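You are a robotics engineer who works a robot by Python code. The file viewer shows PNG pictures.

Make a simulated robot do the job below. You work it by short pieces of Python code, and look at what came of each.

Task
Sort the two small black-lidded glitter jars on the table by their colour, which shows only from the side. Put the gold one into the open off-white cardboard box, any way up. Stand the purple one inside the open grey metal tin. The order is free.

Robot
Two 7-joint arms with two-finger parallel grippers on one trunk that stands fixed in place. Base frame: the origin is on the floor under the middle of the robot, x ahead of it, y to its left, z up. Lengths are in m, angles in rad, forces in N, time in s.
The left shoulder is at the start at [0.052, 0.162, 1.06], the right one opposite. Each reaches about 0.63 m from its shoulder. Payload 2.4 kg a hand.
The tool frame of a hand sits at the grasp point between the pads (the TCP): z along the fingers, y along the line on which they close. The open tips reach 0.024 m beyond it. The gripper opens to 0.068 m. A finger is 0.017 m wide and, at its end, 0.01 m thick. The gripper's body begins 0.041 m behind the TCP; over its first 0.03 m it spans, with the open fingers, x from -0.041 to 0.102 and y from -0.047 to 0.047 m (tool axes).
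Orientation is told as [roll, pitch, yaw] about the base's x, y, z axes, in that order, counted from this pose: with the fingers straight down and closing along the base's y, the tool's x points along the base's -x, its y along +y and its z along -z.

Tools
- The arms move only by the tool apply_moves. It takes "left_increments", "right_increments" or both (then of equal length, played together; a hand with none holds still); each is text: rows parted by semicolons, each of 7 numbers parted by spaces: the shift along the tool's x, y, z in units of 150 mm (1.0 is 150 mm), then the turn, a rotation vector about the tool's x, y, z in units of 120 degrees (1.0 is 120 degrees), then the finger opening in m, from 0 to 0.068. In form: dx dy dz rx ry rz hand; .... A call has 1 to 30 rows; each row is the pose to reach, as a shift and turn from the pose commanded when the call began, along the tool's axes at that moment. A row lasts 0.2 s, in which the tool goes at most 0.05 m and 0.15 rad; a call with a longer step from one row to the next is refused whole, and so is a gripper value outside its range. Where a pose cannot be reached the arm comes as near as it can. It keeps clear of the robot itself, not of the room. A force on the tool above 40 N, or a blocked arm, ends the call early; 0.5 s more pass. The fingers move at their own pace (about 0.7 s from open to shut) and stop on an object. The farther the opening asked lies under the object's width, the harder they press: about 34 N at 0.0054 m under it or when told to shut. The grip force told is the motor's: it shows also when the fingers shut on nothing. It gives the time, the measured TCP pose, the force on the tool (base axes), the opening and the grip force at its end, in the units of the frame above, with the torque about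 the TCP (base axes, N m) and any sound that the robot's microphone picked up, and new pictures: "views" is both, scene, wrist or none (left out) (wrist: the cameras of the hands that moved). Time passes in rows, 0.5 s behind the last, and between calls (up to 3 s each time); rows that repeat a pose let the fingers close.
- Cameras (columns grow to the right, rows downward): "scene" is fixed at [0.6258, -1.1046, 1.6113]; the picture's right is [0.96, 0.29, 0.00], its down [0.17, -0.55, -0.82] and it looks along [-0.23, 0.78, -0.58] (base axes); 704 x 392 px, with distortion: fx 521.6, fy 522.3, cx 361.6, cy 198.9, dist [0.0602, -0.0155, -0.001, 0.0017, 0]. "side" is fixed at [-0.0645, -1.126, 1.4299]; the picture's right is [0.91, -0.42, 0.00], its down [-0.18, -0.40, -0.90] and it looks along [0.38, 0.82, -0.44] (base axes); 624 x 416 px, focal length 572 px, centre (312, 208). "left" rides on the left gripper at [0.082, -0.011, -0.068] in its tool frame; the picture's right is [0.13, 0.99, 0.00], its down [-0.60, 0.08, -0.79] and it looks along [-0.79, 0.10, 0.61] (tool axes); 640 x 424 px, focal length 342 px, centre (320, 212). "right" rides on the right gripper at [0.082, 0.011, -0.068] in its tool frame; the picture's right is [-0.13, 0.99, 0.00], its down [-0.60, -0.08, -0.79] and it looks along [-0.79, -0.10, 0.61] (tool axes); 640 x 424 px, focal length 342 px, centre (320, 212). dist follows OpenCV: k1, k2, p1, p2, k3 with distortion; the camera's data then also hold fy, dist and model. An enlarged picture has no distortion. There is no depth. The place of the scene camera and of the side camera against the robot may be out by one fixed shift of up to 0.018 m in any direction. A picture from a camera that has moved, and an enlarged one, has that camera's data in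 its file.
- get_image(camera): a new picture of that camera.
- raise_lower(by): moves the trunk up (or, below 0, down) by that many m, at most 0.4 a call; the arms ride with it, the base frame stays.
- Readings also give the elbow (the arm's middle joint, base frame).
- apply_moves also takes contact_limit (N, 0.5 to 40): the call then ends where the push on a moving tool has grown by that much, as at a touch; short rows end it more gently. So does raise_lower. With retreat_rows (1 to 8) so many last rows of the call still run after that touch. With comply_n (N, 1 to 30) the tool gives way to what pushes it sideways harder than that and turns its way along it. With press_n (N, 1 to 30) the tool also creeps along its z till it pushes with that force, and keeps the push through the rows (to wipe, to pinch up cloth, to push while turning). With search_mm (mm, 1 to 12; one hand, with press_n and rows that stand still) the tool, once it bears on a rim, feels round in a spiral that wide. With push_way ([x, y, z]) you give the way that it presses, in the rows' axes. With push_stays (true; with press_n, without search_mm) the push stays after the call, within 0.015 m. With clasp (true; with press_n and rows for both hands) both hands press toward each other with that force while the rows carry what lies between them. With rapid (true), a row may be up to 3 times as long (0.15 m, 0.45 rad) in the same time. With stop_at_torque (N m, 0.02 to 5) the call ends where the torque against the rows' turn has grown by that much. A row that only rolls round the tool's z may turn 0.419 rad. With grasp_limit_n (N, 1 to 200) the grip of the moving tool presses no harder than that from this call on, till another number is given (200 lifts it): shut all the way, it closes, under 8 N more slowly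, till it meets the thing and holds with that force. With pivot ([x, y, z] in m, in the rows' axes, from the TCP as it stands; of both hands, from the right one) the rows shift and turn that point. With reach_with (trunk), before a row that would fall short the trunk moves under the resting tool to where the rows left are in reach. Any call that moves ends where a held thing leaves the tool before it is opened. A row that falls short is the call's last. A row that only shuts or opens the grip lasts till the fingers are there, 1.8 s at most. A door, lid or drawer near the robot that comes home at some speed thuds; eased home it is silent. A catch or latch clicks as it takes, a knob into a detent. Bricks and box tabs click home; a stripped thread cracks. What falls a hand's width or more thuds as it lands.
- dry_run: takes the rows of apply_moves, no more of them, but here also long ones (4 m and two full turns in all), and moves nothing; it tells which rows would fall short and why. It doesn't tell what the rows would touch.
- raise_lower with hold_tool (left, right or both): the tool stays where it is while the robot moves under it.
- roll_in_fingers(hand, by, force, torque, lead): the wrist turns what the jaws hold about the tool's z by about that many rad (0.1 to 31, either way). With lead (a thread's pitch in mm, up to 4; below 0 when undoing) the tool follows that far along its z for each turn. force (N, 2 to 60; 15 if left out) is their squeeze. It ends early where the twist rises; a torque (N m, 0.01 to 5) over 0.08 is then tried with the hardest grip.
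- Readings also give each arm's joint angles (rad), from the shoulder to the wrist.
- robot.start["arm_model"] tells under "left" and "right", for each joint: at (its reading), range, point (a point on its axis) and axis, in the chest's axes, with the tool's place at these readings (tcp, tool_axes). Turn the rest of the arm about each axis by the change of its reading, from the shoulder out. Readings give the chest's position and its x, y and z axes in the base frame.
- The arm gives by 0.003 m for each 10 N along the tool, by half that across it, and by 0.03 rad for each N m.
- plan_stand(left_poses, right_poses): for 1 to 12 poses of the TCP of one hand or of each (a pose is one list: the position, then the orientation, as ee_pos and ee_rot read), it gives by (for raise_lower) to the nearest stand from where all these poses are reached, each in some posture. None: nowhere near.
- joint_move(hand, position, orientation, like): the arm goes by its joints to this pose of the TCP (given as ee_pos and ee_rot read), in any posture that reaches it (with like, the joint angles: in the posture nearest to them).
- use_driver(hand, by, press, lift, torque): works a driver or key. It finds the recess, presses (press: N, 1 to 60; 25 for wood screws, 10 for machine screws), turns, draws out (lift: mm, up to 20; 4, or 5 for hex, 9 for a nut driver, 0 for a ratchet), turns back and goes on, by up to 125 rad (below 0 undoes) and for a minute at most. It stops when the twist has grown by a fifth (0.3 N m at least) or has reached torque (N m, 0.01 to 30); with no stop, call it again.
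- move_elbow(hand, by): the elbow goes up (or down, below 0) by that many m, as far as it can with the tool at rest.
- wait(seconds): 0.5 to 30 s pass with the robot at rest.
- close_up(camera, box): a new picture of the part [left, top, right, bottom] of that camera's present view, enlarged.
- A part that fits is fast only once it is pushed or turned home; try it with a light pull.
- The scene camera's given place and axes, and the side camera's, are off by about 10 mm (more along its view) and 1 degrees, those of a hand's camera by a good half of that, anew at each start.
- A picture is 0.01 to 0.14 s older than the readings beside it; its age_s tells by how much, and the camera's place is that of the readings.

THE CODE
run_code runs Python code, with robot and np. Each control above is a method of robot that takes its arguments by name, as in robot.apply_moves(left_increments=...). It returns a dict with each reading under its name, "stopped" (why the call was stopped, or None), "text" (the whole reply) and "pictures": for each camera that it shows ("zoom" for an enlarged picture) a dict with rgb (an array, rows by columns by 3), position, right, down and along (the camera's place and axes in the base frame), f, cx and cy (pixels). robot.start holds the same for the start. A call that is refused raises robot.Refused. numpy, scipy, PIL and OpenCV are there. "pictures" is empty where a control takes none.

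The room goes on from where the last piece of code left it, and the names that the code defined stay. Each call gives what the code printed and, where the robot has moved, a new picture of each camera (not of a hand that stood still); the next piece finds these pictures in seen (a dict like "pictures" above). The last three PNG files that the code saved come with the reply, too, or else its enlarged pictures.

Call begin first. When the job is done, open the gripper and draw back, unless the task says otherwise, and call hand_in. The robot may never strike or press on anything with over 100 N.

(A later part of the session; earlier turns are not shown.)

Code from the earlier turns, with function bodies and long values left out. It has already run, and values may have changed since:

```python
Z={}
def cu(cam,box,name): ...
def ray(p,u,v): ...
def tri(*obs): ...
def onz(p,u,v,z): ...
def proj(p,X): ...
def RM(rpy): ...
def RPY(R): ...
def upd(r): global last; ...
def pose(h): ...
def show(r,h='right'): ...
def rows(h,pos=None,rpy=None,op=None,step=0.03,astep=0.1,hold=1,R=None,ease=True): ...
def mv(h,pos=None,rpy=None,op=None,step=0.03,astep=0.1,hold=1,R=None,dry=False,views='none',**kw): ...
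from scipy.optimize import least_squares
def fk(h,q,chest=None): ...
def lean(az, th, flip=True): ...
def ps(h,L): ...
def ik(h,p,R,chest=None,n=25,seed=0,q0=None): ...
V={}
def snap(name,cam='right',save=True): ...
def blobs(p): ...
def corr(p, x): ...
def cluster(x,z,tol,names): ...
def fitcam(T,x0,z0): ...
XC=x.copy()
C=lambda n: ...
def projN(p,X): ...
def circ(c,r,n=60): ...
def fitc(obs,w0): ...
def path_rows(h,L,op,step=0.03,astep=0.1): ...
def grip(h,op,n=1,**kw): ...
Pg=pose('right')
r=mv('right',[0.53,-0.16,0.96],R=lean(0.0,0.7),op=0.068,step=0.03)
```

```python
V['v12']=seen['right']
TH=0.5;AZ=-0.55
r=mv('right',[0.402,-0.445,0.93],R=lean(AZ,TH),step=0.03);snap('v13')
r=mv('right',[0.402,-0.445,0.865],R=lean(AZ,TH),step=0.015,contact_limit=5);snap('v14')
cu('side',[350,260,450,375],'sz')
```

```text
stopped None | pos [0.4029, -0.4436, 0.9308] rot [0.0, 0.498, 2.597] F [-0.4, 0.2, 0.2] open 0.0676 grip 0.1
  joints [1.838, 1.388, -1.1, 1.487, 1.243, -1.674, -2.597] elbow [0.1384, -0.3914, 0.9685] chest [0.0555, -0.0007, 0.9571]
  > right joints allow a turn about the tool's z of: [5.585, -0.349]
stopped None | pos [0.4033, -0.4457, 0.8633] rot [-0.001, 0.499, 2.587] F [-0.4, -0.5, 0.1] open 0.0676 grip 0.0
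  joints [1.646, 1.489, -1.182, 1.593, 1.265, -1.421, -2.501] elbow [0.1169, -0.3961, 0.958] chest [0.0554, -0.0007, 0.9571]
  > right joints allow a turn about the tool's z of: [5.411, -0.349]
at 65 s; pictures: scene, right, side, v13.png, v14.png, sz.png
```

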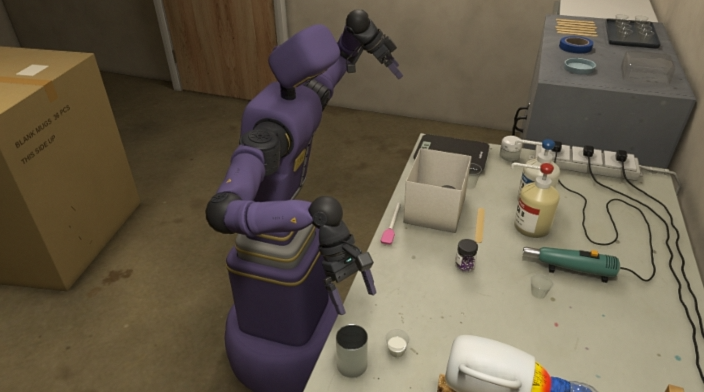

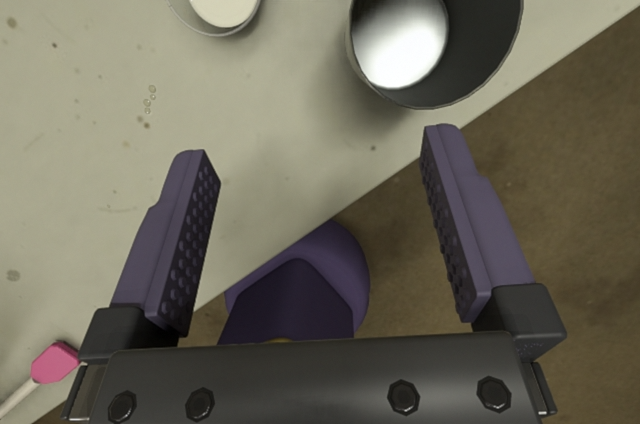

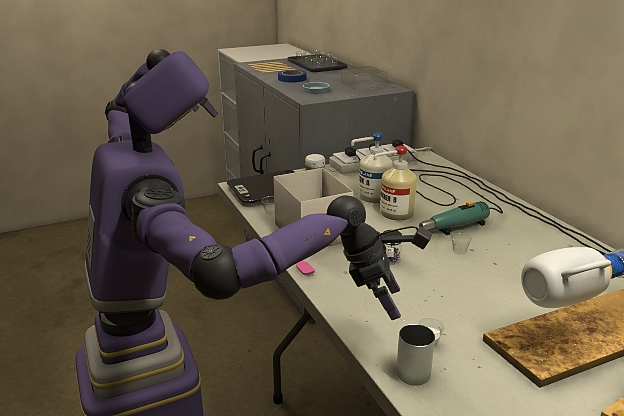

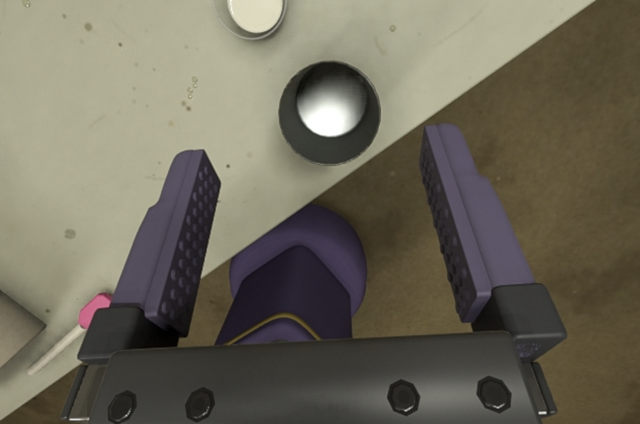

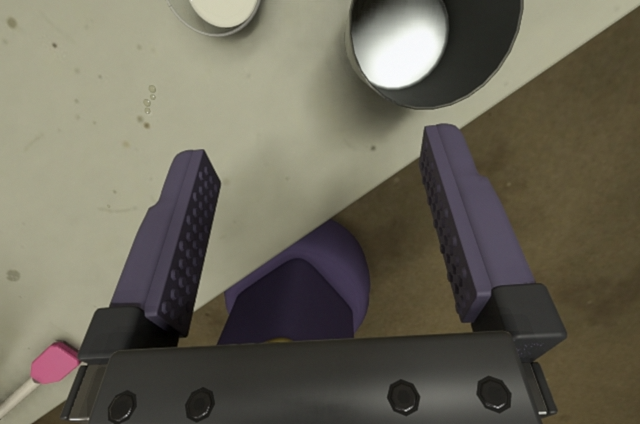

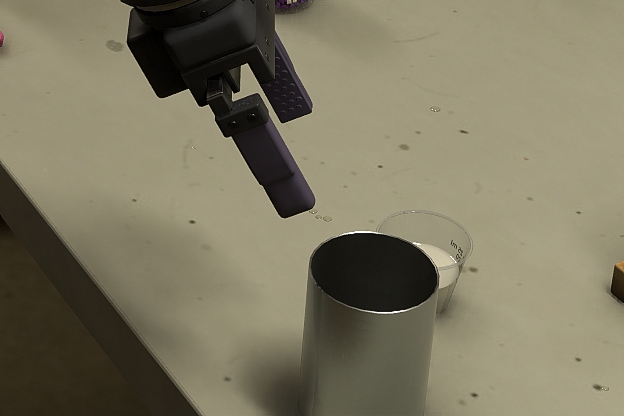

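```python
print(r['text'])
print('v13 rim',np.mean([onz(C('v13'),u,v,0.812) for u,v in [(278.5,113),(381,113),(330,61),(330,165)]],0))
print('v14 rim',fitc([(C('v14'),[(351,20),(521,15),(430,108),(380,90),(490,80)])],[0.41,-0.5,0.812,0.03]),[onz(C('v14'),u,v,0.812) for u,v in [(351,20),(521,15),(430,108)]])
r=mv('right',[0.402,-0.445,0.93],R=lean(AZ,TH),step=0.02);snap('v15')
r=upd(robot.wait(seconds=3));show(r);snap('v16')
cu('scene',[300,290,440,390],'cz')
```

```text
time: 65.1
left_ee_pos: [0.2818, 0.3004, 1.0158]
left_ee_rot: [-0.002, -0.694, 0.398]
left_contact_force: [0.3, -0.3, 0.6]
left_torque: [-0.03, 0.0, 0.05]
left_opening: 0.0679
left_grasp_force: 0.0
left_joint angles: [2.929, 1.482, -1.665, 2.274, 1.676, -2.018, 1.079]
left_elbow: [0.0899, 0.3974, 0.9953]
right_ee_pos: [0.4033, -0.4457, 0.8633]
right_ee_rot: [-0.001, 0.499, 2.587]
right_contact_force: [-0.4, -0.5, 0.1]
right_torque: [-0.03, -0.01, -0.01]
right_opening: 0.0676
right_grasp_force: 0.0
right_joint angles: [1.646, 1.489, -1.182, 1.593, 1.265, -1.421, -2.501]
right_elbow: [0.1169, -0.3961, 0.958]
right joints allow a turn about the tool's z of: [5.411, -0.349]
trunk travel left (down, up): [-0.168, 0.681]
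chest position: [0.0554, -0.0007, 0.9571]
chest axes: [[0.9768, 0.0001, -0.2142], [0.0, 1.0, 0.0005], [0.2142, -0.0005, 0.9768]]
v13 rim [ 0.40925  -0.450175  0.812   ]
v14 rim (array([ 0.429 , -0.474 ,  0.9507,  0.    ]), np.float64(0.0)) [array([ 0.437 , -0.4857,  0.812 ]), array([ 0.4012, -0.532 ,  0.812 ]), array([ 0.394 , -0.4914,  0.812 ])]
stopped None | pos [0.4008, -0.4463, 0.9302] rot [0.0, 0.497, 2.596] F [0.0, 0.9, -0.5] open 0.0676 grip 0.1
  joints [1.805, 1.389, -1.056, 1.48, 1.237, -1.684, -2.609] elbow [0.1371, -0.395, 0.9672] chest [0.0555, -0.0007, 0.9571]
  > right joints allow a turn about the tool's z of: [5.585, -0.349]
stopped None | pos [0.4007, -0.4463, 0.9301] rot [0.0, 0.497, 2.596] F [-0.4, 0.4, -0.4] open 0.0676 grip 0.0
  joints [1.805, 1.389, -1.056, 1.482, 1.237, -1.682, -2.609] elbow [0.1371, -0.395, 0.9672] chest [0.0555, -0.0007, 0.9571]
at 70 s; pictures: scene, right, side, v15.png, v16.png, cz.png
```

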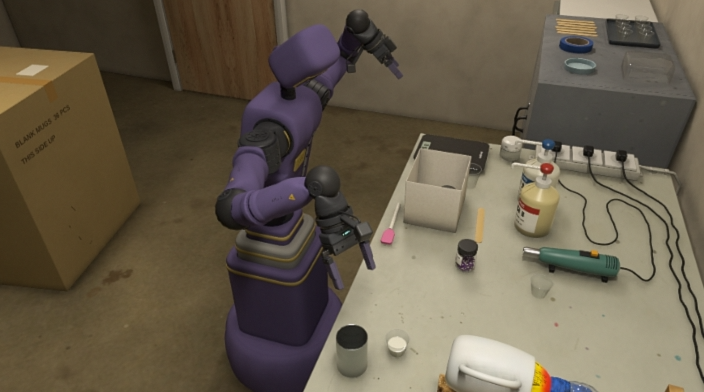

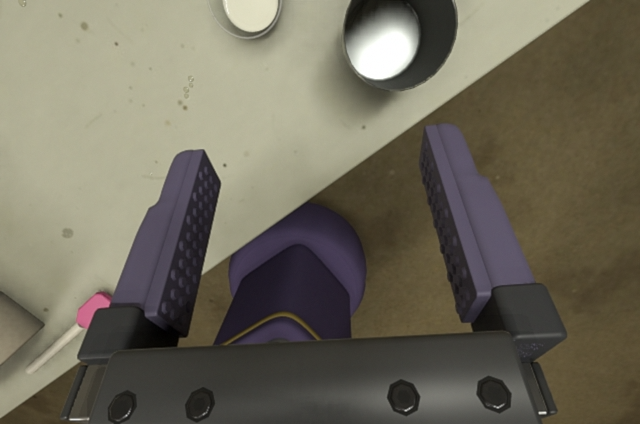

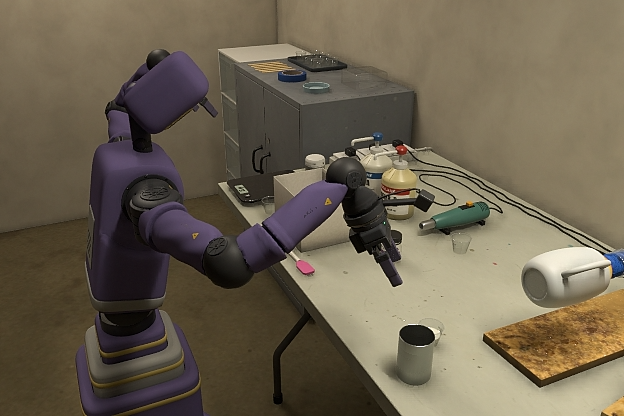

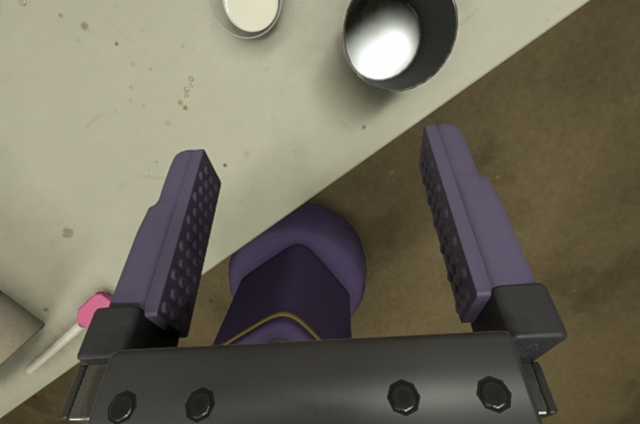

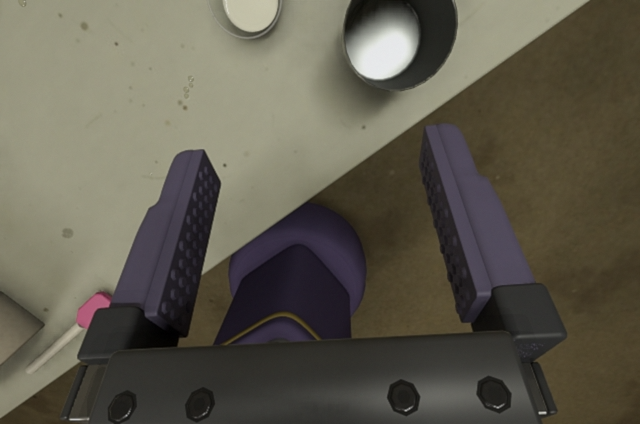

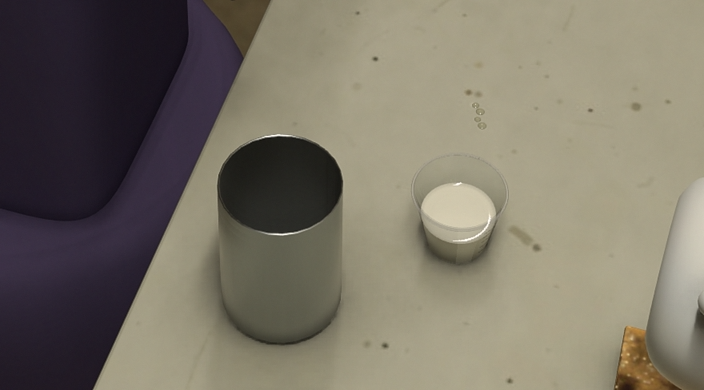

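```python
r=mv('right',[0.411,-0.504,0.92],R=lean(AZ,TH),step=0.02);snap('v17',save=False)
cu('right',[240,35,420,185],'t17')
r=mv('right',[0.411,-0.504,0.865],R=lean(AZ,TH),step=0.015,contact_limit=4);snap('v18',save=False)
cu('right',[200,40,450,230],'t18')
```

```text
stopped None | pos [0.4101, -0.5032, 0.9216] rot [-0.003, 0.503, 2.586] F [-0.2, -0.5, 0.3] open 0.0676 grip 0.0
  joints [1.812, 1.316, -1.044, 1.131, 1.178, -1.583, -2.873] elbow [0.1527, -0.3895, 0.9675] chest [0.0556, -0.0009, 0.9571]
  > right joints allow a turn about the tool's z of: [5.934, 0.0]
stopped None | pos [0.4133, -0.5051, 0.8628] rot [0.002, 0.499, 2.593] F [0.1, 0.6, 0.3] open 0.0676 grip 0.0
  joints [1.606, 1.396, -1.089, 1.223, 1.264, -1.374, -2.8] elbow [0.138, -0.3942, 0.9529] chest [0.0555, -0.0009, 0.9571]
  > right joints allow a turn about the tool's z of: [5.76, -0.175]
at 74 s; pictures: scene, right, side, t17.png, t18.png
```

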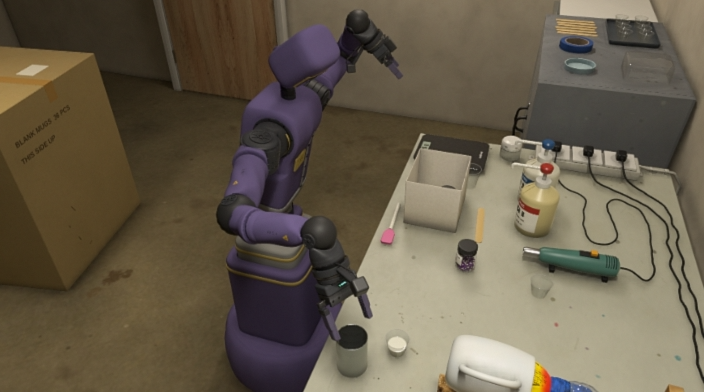

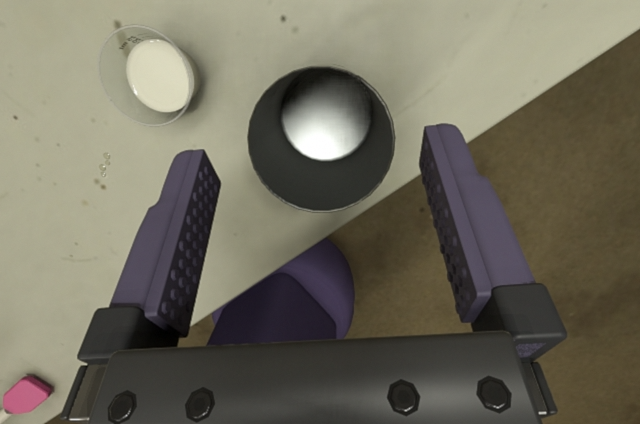

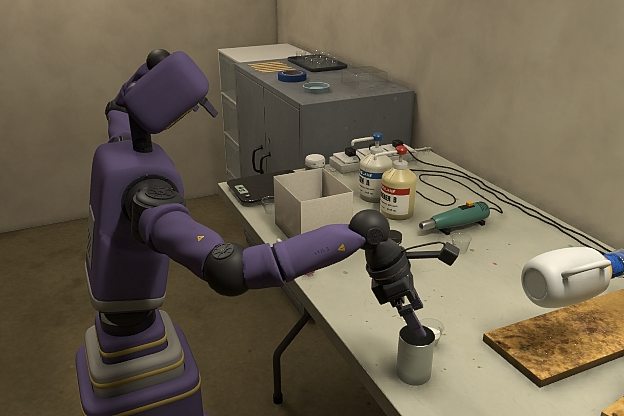

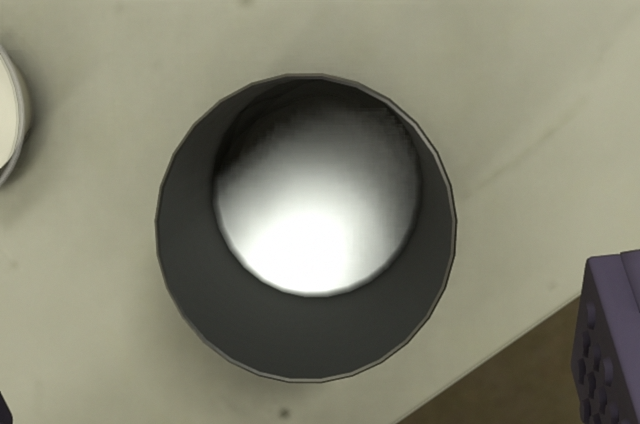

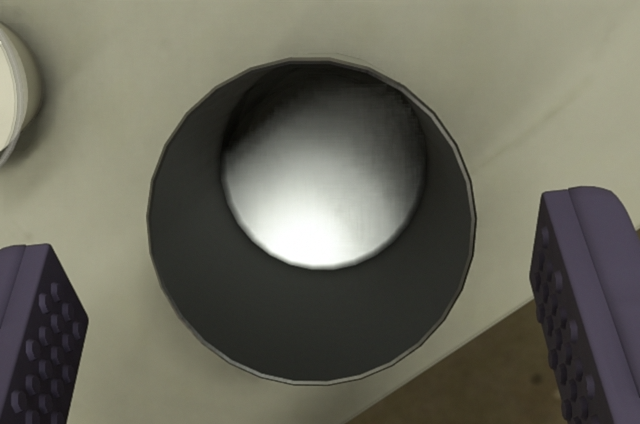

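```python
o17=(C('t17'),[(155,228),(457,228),(305,73),(305,383)]);o18=(C('t18'),[(147,220),(477,220),(312,58),(312,386)])
o14=(C('v14'),[(351,20),(521,15),(430,108)])
w,e=fitc([o17,o18,o14],[0.418,-0.509,0.812,0.03]);print(w,e)
for o in (o17,o18):
    P=np.array([onz(o[0],u,v,0.812) for u,v in o[1]]);print(P.mean(0),np.linalg.norm(P[0]-P[1]),np.linalg.norm(P[2]-P[3]))
print('moved by',np.linalg.norm(w[:2]-[0.4095,-0.4502]))
# gold lid as held: where does the corrected camera put it in the tool frame?
pg,Rg=Pg
P=np.array([onz(C('g0'),u,v,0.795) for u,v in [(239,176),(390,176),(315,108),(317,246)]]);print(P.mean(0),Rg.T@(P.mean(0)-pg),np.linalg.norm(P[0]-P[1]))
```

```text
[ 0.4185 -0.5081  0.8127  0.0295] 0.0005
[ 0.419175 -0.5089    0.812   ] 0.059737843951719646 0.05964310521761927
[ 0.419625 -0.508725  0.812   ] 0.05922778064388371 0.05915953008603095
moved by 0.05859530697931363
[ 0.4794   -0.110675  0.795   ] [0.00066876 0.00058971 0.01192647] 0.04402022262551609
at 74 s; pictures: none, as the robot has not moved
```

```python
r=mv('right',[0.4125,-0.5047,0.843],R=lean(AZ,TH),step=0.008,contact_limit=3)
cu('right',[180,60,470,290],'t19')
P=pose('right')
```

```text
stopped None | pos [0.4108, -0.504, 0.8446] rot [0.002, 0.499, 2.593] F [0.2, -0.2, 0.2] open 0.0676 grip 0.0
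  joints [1.545, 1.421, -1.108, 1.255, 1.286, -1.304, -2.773] elbow [0.1295, -0.3973, 0.9488] chest [0.0554, -0.0009, 0.9571]
  > right joints allow a turn about the tool's z of: [5.76, -0.175]
at 75 s; pictures: scene, right, side, t19.png
```

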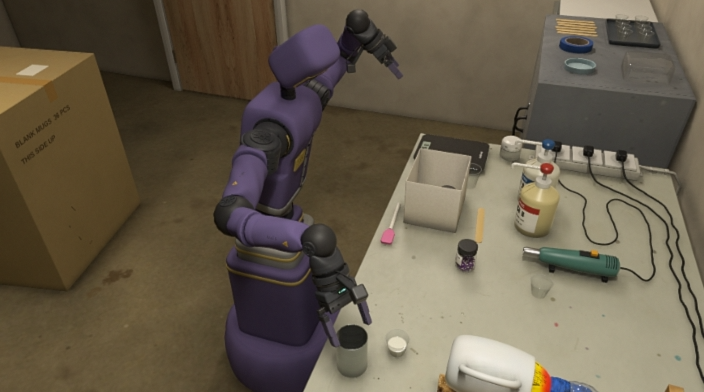

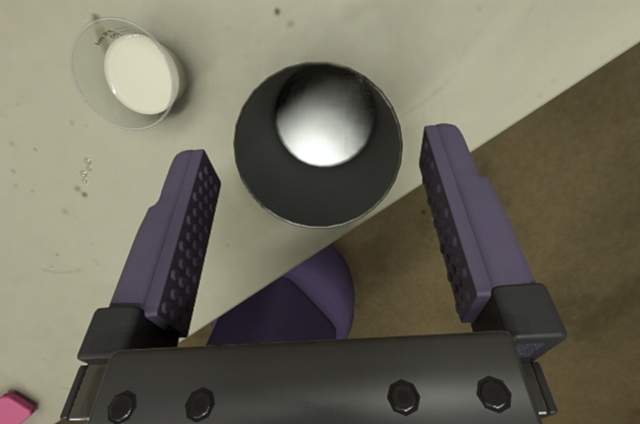

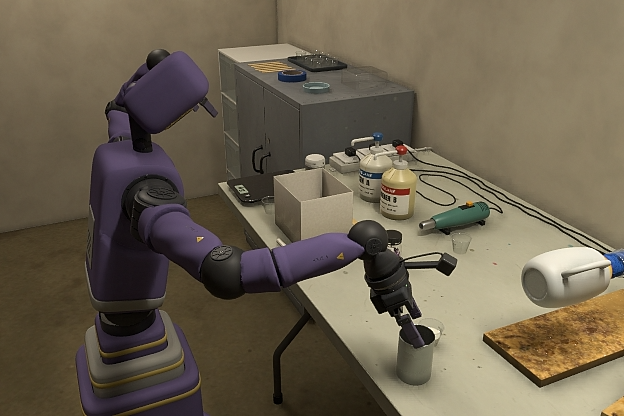

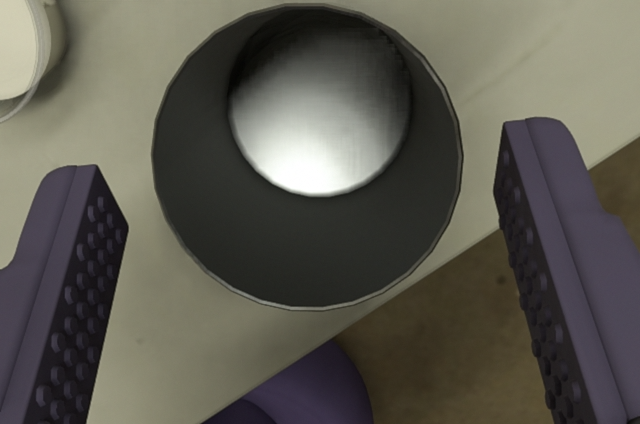

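```python
Pc=np.mean([onz(C('t19'),u,v,0.8125) for u,v in [(151,157),(464,157),(307,3),(307,311)]],0);print(Pc,P[1].T@(Pc-P[0]))
r=mv('right',[0.4122,-0.5047,0.813],R=lean(AZ,TH),step=0.004,contact_limit=2.5)
if not r['stopped']:
    snap('v20')
    r=grip('right',0.0,n=6,grasp_limit_n=8)
cu('scene',[300,280,420,385],'cz')
```

```text
[ 0.4203  -0.50805  0.8125 ] [-0.00638936 -0.00156457  0.03307251]
stopped None | pos [0.4138, -0.5063, 0.8144] rot [0.002, 0.499, 2.593] F [0.6, -0.3, 0.3] open 0.0676 grip 0.1
  joints [1.457, 1.421, -1.14, 1.239, 1.309, -1.187, -2.761] elbow [0.1287, -0.3909, 0.9468] chest [0.0554, -0.0009, 0.9571]
  > right joints allow a turn about the tool's z of: [5.76, -0.175]
stopped None | pos [0.4126, -0.5079, 0.8131] rot [-0.003, 0.501, 2.59] F [-0.2, 0.3, 1.3] open 0.0587 grip 6.8
  joints [1.456, 1.424, -1.138, 1.236, 1.316, -1.183, -2.766] elbow [0.1314, -0.3954, 0.9412] chest [0.0555, -0.0009, 0.9571]
  > right joints allow a turn about the tool's z of: [5.76, -0.175]
at 80 s; pictures: scene, right, side, v20.png, cz.png
```

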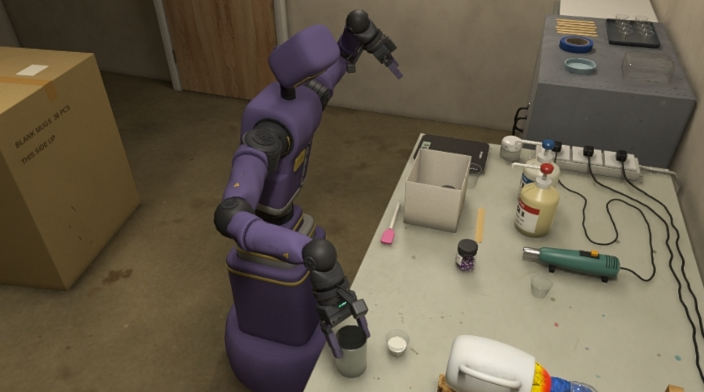

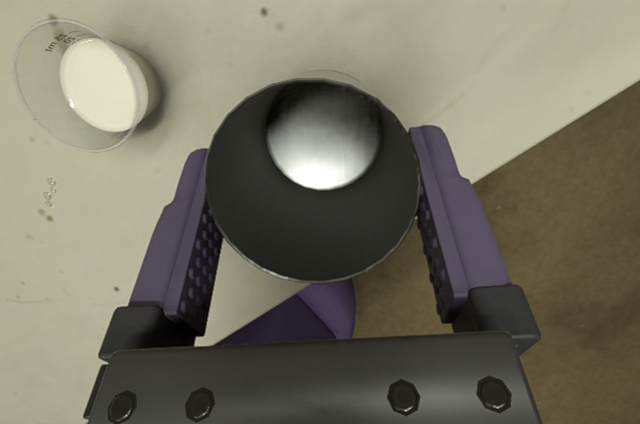

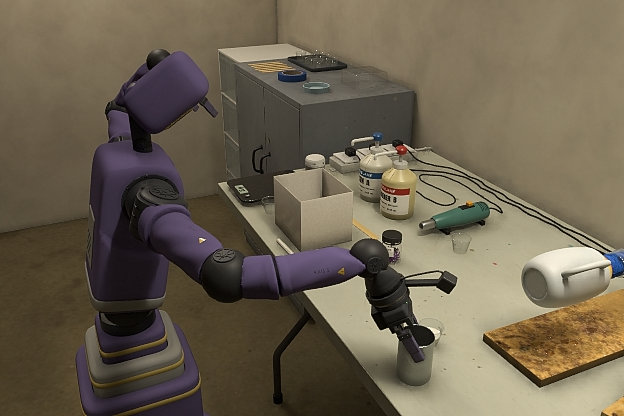

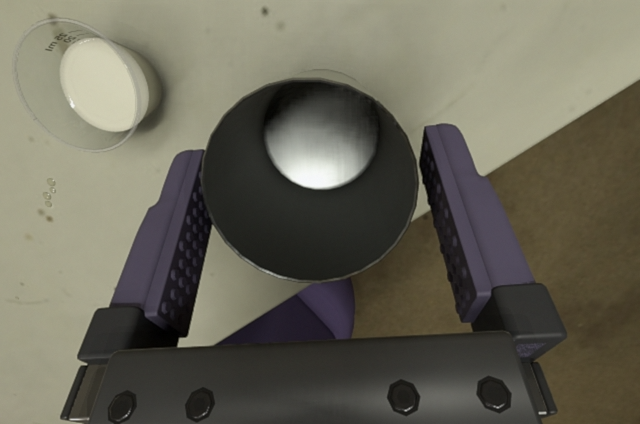

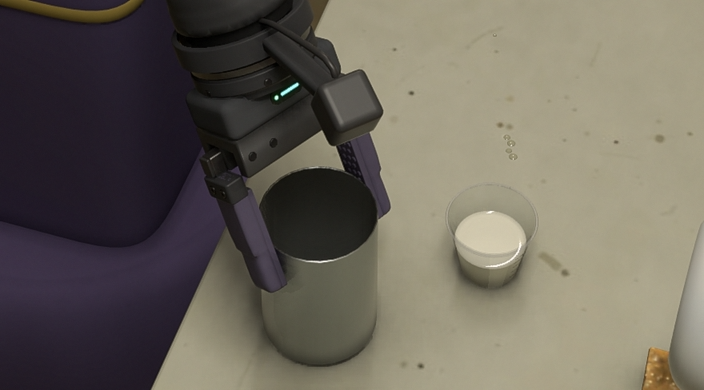

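```python
p0,Rh=pose('right')
r=mv('right',p0+[0,0,0.009],R=Rh,step=0.004,grasp_limit_n=10)
r=mv('right',p0+[-0.004,0.030,0.009],R=Rh,step=0.006,contact_limit=4)
snap('v21')
r=mv('right',p0+[-0.004,0.030,-0.003],R=Rh,step=0.0012,contact_limit=2.5)
cu('scene',[300,280,420,385],'cz')
```

```text
stopped None | pos [0.4123, -0.5044, 0.8222] rot [-0.003, 0.5, 2.59] F [-0.1, 0.3, -1.0] open 0.0587 grip 6.5
  joints [1.477, 1.426, -1.124, 1.248, 1.307, -1.22, -2.763] elbow [0.1291, -0.3956, 0.9485] chest [0.0555, -0.001, 0.9571]
  > right joints allow a turn about the tool's z of: [5.76, -0.175]
stopped None | pos [0.4074, -0.4773, 0.8222] rot [-0.003, 0.5, 2.59] F [-0.1, 0.2, -1.2] open 0.0587 grip 6.4
  joints [1.449, 1.477, -1.131, 1.431, 1.285, -1.229, -2.616] elbow [0.1188, -0.3993, 0.9504] chest [0.0555, -0.0009, 0.9571]
  > right joints allow a turn about the tool's z of: [5.585, -0.349]
stopped stopped in row 10 (right hand): the force on the tool changed by as much as was asked; the commanded pose now lies on the row's line, as far along as the tool got | pos [0.41, -0.4786, 0.8137] rot [-0.003, 0.5, 2.59] F [0.2, -0.2, 0.3] open 0.0587 grip 5.9
  joints [1.428, 1.47, -1.14, 1.421, 1.283, -1.199, -2.613] elbow [0.1184, -0.3994, 0.9482] chest [0.0554, -0.0008, 0.9571]
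  > right joints allow a turn about the tool's z of: [5.585, -0.349]
  > stopped in row 10 (right hand): the force on the tool changed by as much as was asked; the commanded pose now lies on the row's line, as far along as the tool got
at 86 s; pictures: scene, right, side, v21.png, cz.png
```

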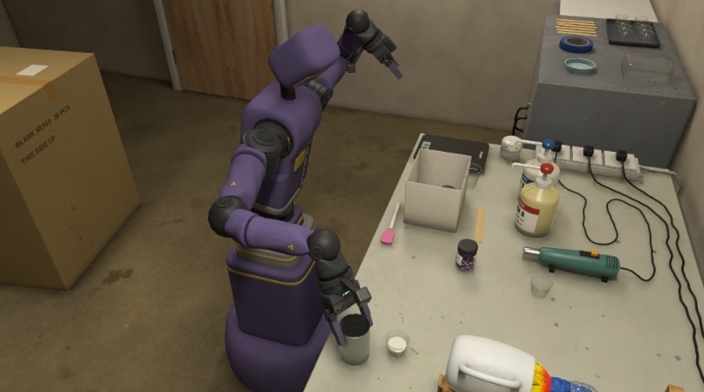

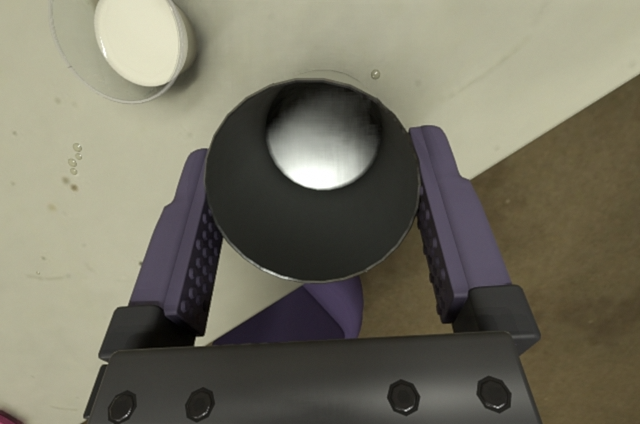

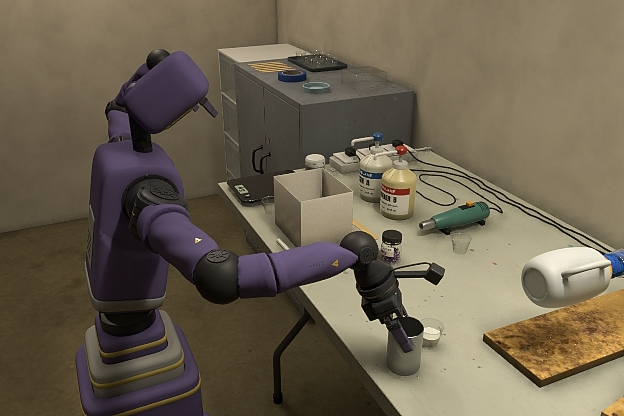

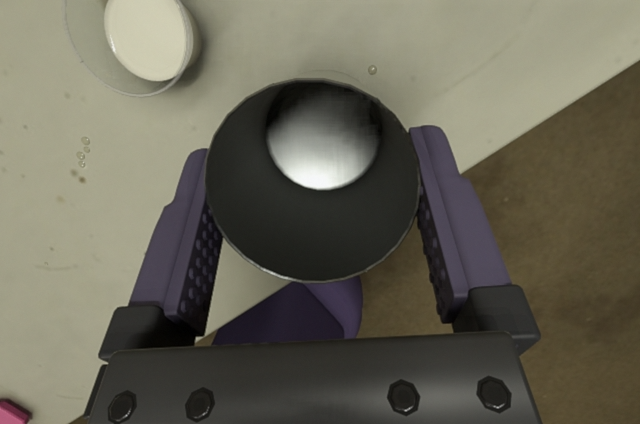

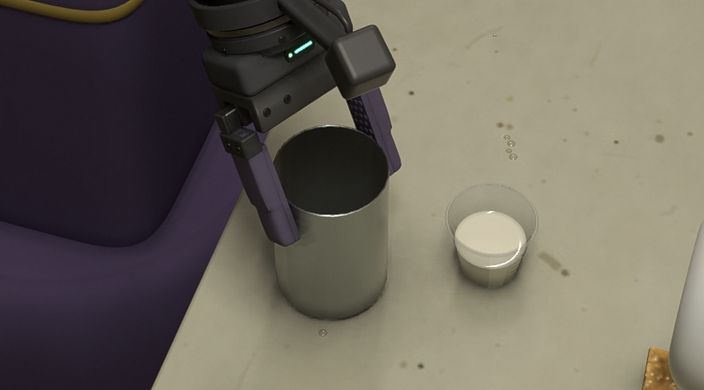

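```python
V['held_tin']=seen['right'];Pt=pose('right')
r=grip('right',0.068,n=4)
p0,Rh=pose('right')
r=mv('right',p0+[0,0,0.05],R=Rh,step=0.007,contact_limit=3)
cu('right',[200,40,450,230],'t22');P22=pose('right')
r=mv('right',p0+[0,0,0.105],R=Rh,step=0.02)
cu('right',[240,35,420,185],'t23')
```

```text
stopped None | pos [0.4098, -0.4787, 0.8137] rot [-0.003, 0.5, 2.59] F [-0.4, -0.1, -0.1] open 0.0679 grip 0.1
  joints [1.428, 1.47, -1.14, 1.421, 1.283, -1.201, -2.615] elbow [0.1184, -0.3994, 0.9482] chest [0.0554, -0.0008, 0.9571]
  > right joints allow a turn about the tool's z of: [5.585, -0.349]
stopped None | pos [0.4098, -0.4789, 0.8648] rot [0.003, 0.506, 2.594] F [-0.7, 1.1, -0.1] open 0.0679 grip 0.0
  joints [1.548, 1.436, -1.044, 1.391, 1.253, -1.4, -2.674] elbow [0.129, -0.3949, 0.9511] chest [0.0554, -0.0008, 0.9571]
  > right joints allow a turn about the tool's z of: [5.585, -0.349]
stopped None | pos [0.4105, -0.4783, 0.9183] rot [-0.006, 0.495, 2.594] F [-0.4, -0.3, 0.1] open 0.0679 grip 0.0
  joints [1.707, 1.344, -0.958, 1.292, 1.187, -1.62, -2.754] elbow [0.1464, -0.3911, 0.9628] chest [0.0555, -0.0008, 0.9571]
  > right joints allow a turn about the tool's z of: [5.76, -0.175]
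at 91 s; pictures: scene, right, side, t22.png, t23.png
```

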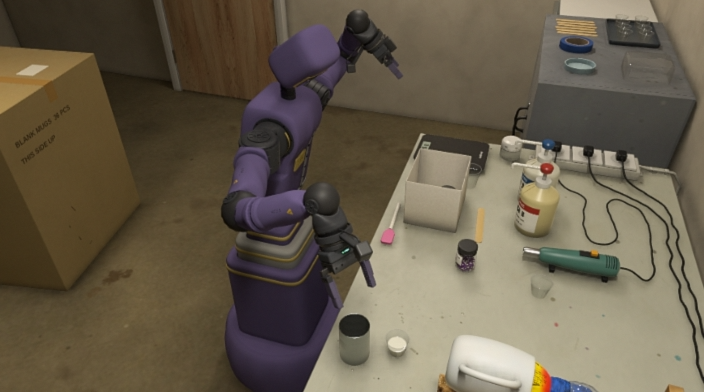

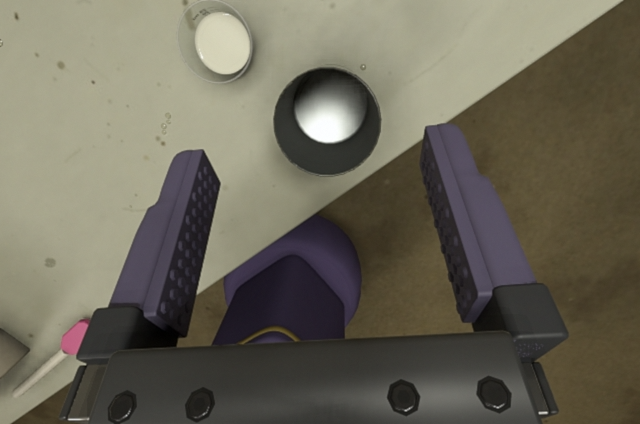

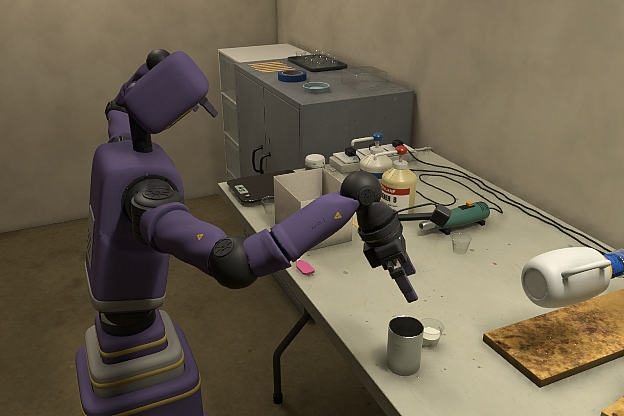

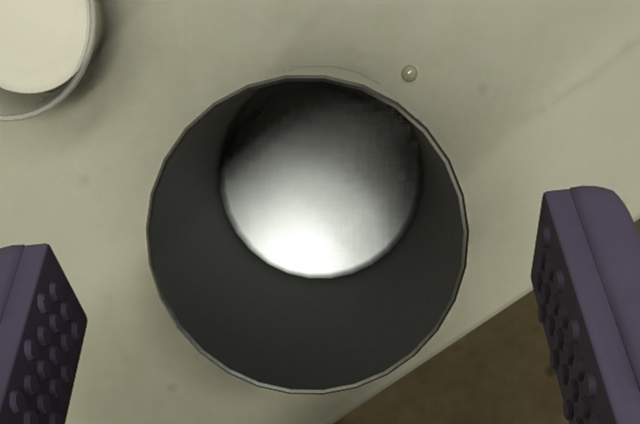

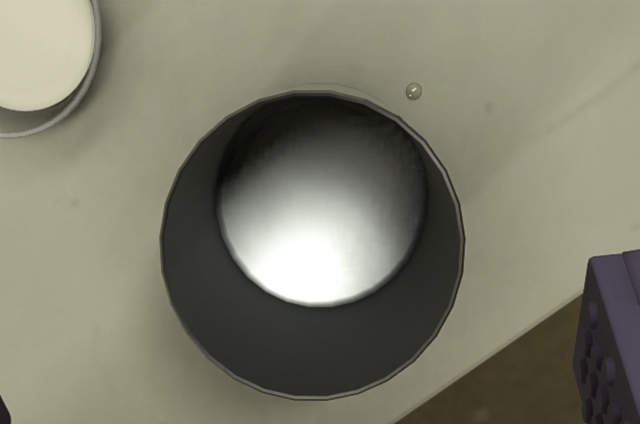

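```python
o22=(C('t22'),[(146,235),(469,235),(307,75),(307,394)]);o23=(C('t23'),[(160,245),(466,245),(313,90),(313,401)])
oh=(C('held_tin'),[(205,180),(420,180),(312,78),(312,283)])
w,e=fitc([o22,o23,oh],[0.418,-0.48,0.812,0.03]);print(w,e)
for o in (o22,o23,oh):
    P=np.array([onz(o[0],u,v,0.8125) for u,v in o[1]]);print(P.mean(0),np.linalg.norm(P[0]-P[1]),np.linalg.norm(P[2]-P[3]))
print('held tin in tool',Pt[1].T@(P.mean(0)-Pt[0]))
TIN=w[:3].copy()
r=mv('right',[0.55,-0.17,0.92],R=lean(0,0.55),step=0.03)
r=mv('right',[0.583,-0.161,0.855],R=lean(0,TH),step=0.015,contact_limit=4)
cu('right',[220,40,420,220],'p1');cu('side',[355,200,430,275],'sz')
```

```text
[ 0.4154 -0.481   0.8134  0.0294] 0.0009
[ 0.415875 -0.481175  0.8125  ] 0.05936808907148687 0.05914330055044274
[ 0.41675  -0.481875  0.8125  ] 0.05941211997564135 0.05935056865776434
[ 0.416025 -0.482175  0.8125  ] 0.05834329438761577 0.05900406765639126
held tin in tool [ 5.57206453e-03 -9.93371368e-05  4.41174330e-03]
stopped None | pos [0.5521, -0.1691, 0.9188] rot [0.001, 0.552, 3.131] F [0.7, -0.2, 0.0] open 0.0679 grip 0.1
  joints [1.824, 0.567, -1.108, 1.25, 1.107, -1.581, -2.553] elbow [0.2841, -0.2692, 0.9664] chest [0.0574, 0.0004, 0.9519]
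  > right joints allow a turn about the tool's z of: [6.283, -0.349]
stopped None | pos [0.5821, -0.1641, 0.8546] rot [-0.002, 0.503, -3.135] F [0.4, -0.3, 0.5] open 0.0679 grip 0.0
  joints [1.726, 0.447, -1.145, 1.0, 1.065, -1.421, -2.665] elbow [0.2995, -0.243, 0.9461] chest [0.0576, 0.0005, 0.9519]
  > right joints allow a turn about the tool's z of: [6.283, -0.349]
at 98 s; pictures: scene, right, side, p1.png, sz.png
```

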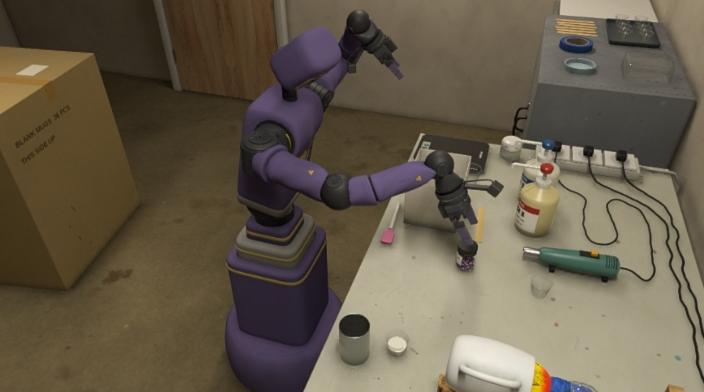

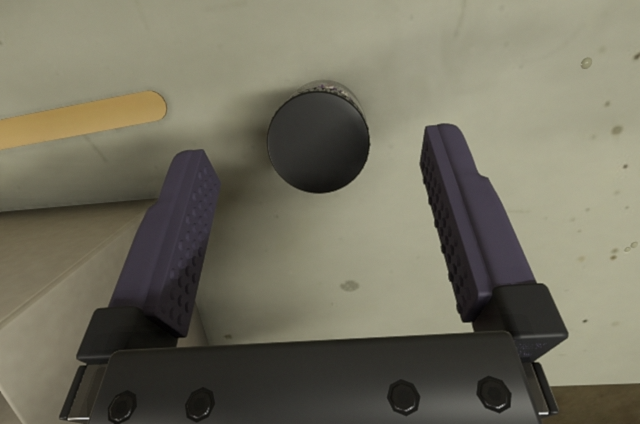

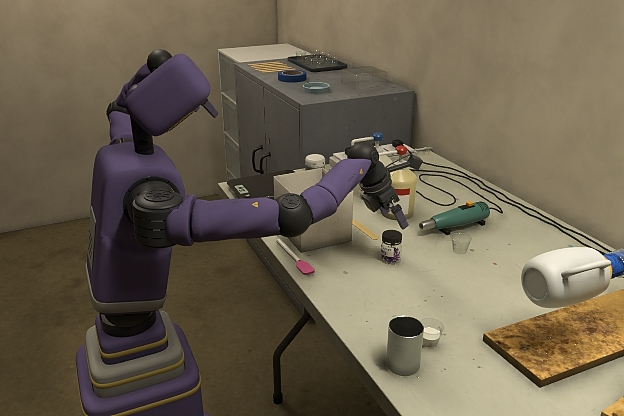

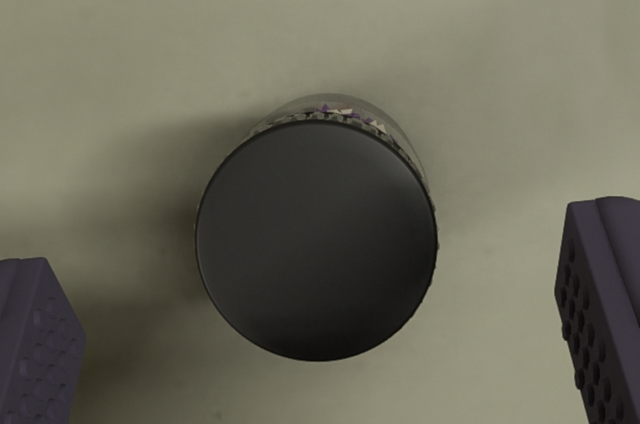

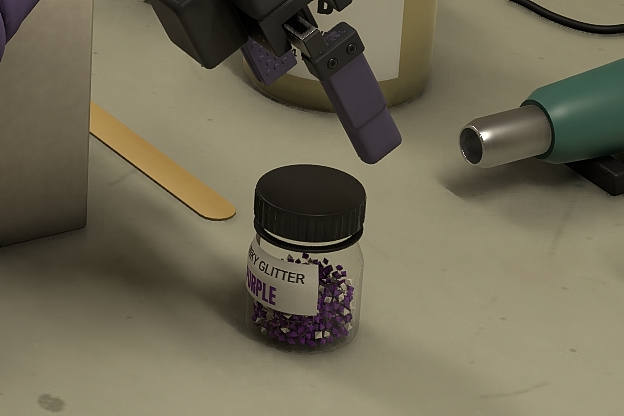

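```python
P=np.array([onz(C('p1'),u,v,0.795) for u,v in [(196,241),(437,241),(316,120),(317,361)]]);print(P.mean(0),np.linalg.norm(P[0]-P[1]),np.linalg.norm(P[2]-P[3]))
PJ=P.mean(0)
r=mv('right',[PJ[0]-0.0085,PJ[1],0.826],R=lean(0,TH),step=0.01,contact_limit=4)
r=mv('right',[PJ[0]-0.0085,PJ[1],0.8095],R=lean(0,TH),step=0.005,contact_limit=4)
cu('right',[190,50,450,270],'p2');cu('side',[355,200,430,275],'sz');cu('scene',[435,215,505,280],'cz')
```

```text
[ 0.589175 -0.161575  0.795   ] 0.04414034435751492 0.04418382056816731
stopped None | pos [0.5814, -0.1611, 0.8247] rot [0.0, 0.502, 3.139] F [-0.2, -0.1, 0.1] open 0.0679 grip 0.0
  joints [1.658, 0.463, -1.157, 1.044, 1.035, -1.372, -2.621] elbow [0.2971, -0.2485, 0.9271] chest [0.0576, 0.0005, 0.9519]
  > right joints allow a turn about the tool's z of: [6.283, -0.349]
stopped None | pos [0.5796, -0.1618, 0.8125] rot [-0.001, 0.502, 3.139] F [-0.5, -0.6, -0.6] open 0.0679 grip 0.1
  joints [1.621, 0.478, -1.162, 1.073, 1.021, -1.347, -2.604] elbow [0.2928, -0.2511, 0.9206] chest [0.0576, 0.0004, 0.9519]
  > right joints allow a turn about the tool's z of: [6.283, -0.349]
at 102 s; pictures: scene, right, side, p2.png, sz.png, cz.png
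```

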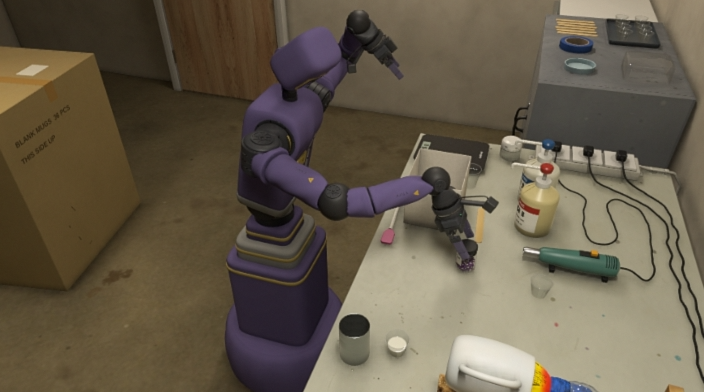

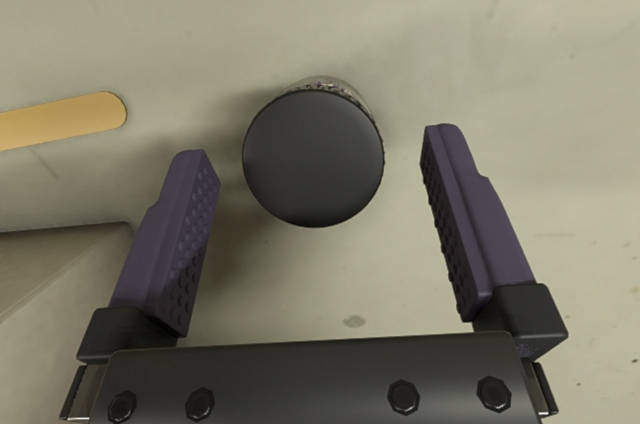

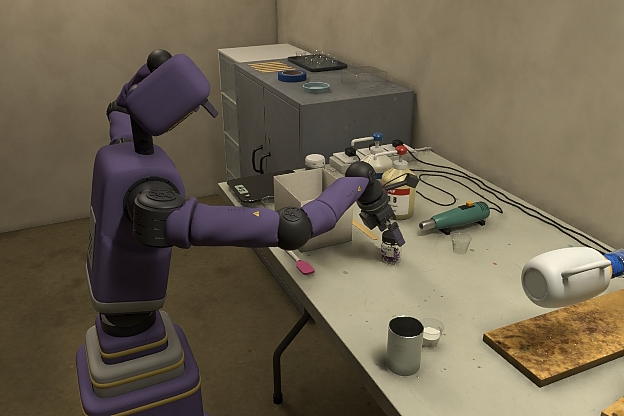

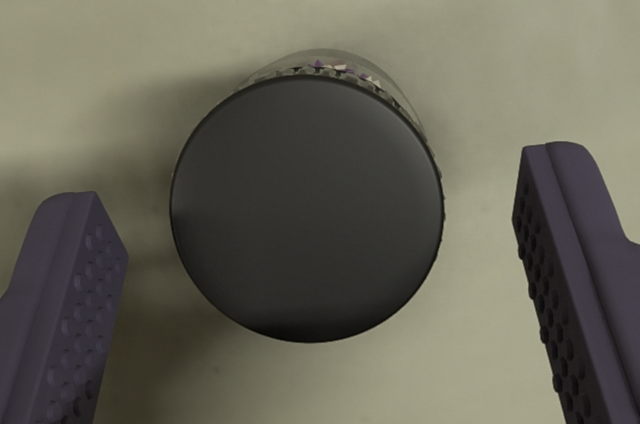

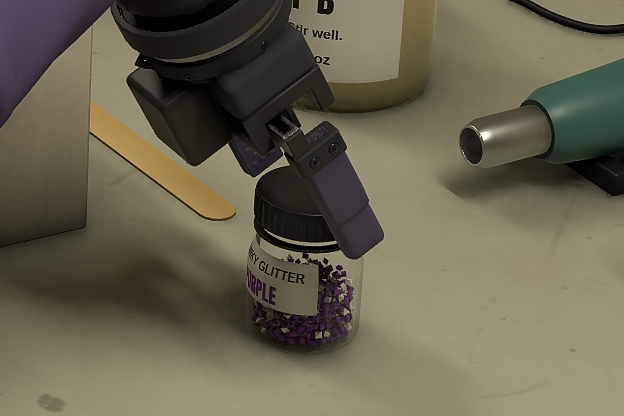

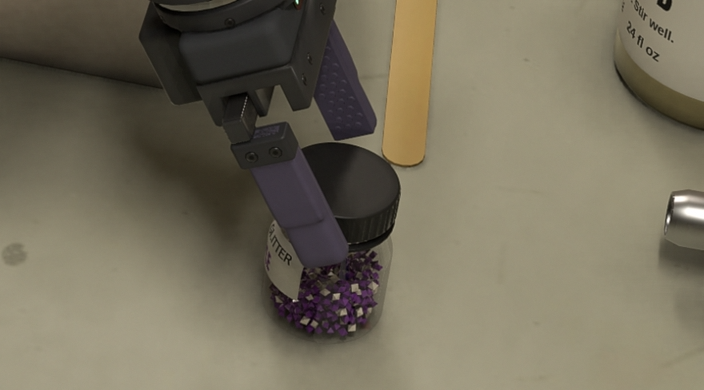

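```python
# corrected right camera in the tool frame
CT=corr(dict(position=np.array([0.082,0.011,-0.068]),right=np.array([-0.1293,0.9916,-0.0015]),down=np.array([-0.6035,-0.0790,-0.7934]),along=np.array([-0.7870,-0.1015,0.6086])),XC)
def intool(p,pts,D,Rtool):
    # centre of a level circle of diameter D, relative to the TCP in base axes
    q=dict(p);q['position']=Rtool@CT['position']
    for k in('right','down','along'): q[k]=Rtool@CT[k]
    def f(w):
        res=[]
        for u,v in pts:
            o,d=ray(q,u,v);Pp=o+d*(w[2]-o[2])/d[2];res.append(np.linalg.norm(Pp[:2]-w[:2])-D/2)
        return res
    return least_squares(f,[0.005,0,-0.015],x_scale=0.01).x.round(4)
print('gold held',intool(V['g0'],[(239,176),(390,176),(315,108),(317,246)],0.0442,lean(0,0.4)))
print('purple',intool(Z['p2'],[(171,209),(443,209),(307,75),(307,343)],0.0442,lean(0,TH)))
print('purple p1',intool(Z['p1'],[(196,241),(437,241),(316,120),(317,361)],0.0442,lean(0,TH)))
print('tin held',intool(V['held_tin'],oh[1],0.0592,lean(0,TH)), 'tin22',intool(Z['t22'],o22[1],0.0592,lean(0,TH)),P22[0])
```

```text
gold held [ 0.0035 -0.0011 -0.0093]
purple [ 0.0082 -0.0006 -0.0171]
purple p1 [ 0.0048  0.0005 -0.0601]
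tin held [ 0.0042 -0.0007 -0.0018] tin22 [ 0.0041 -0.0001 -0.0521] [ 0.4098 -0.4789  0.8648]
at 102 s; pictures: none, as the robot has not moved
```

```python
p0,Rh=pose('right')
r=mv('right',p0+[0.0005,-0.0003,-0.0025],R=Rh,step=0.003,hold=2)
r=grip('right',0.0,n=6,grasp_limit_n=18)
cu('right',[190,50,450,270],'p3');cu('side',[355,200,430,275],'sz');cu('scene',[435,215,505,280],'cz')
```

```text
stopped None | pos [0.5812, -0.1619, 0.8097] rot [-0.001, 0.502, 3.139] F [0.1, -0.4, 0.3] open 0.0679 grip 0.1
  joints [1.616, 0.475, -1.164, 1.068, 1.018, -1.34, -2.604] elbow [0.2936, -0.2502, 0.9221] chest [0.0576, 0.0005, 0.9519]
  > right joints allow a turn about the tool's z of: [6.283, -0.349]
stopped None | pos [0.5813, -0.1618, 0.8102] rot [0.006, 0.492, -3.14] F [-0.2, -1.1, -0.3] open 0.0449 grip 16.3
  joints [1.621, 0.466, -1.166, 1.054, 1.019, -1.347, -2.613] elbow [0.2948, -0.2493, 0.9188] chest [0.0577, 0.0005, 0.9519]
  > right joints allow a turn about the tool's z of: [6.283, -0.349]
at 105 s; pictures: scene, right, side, p3.png, sz.png, cz.png
```

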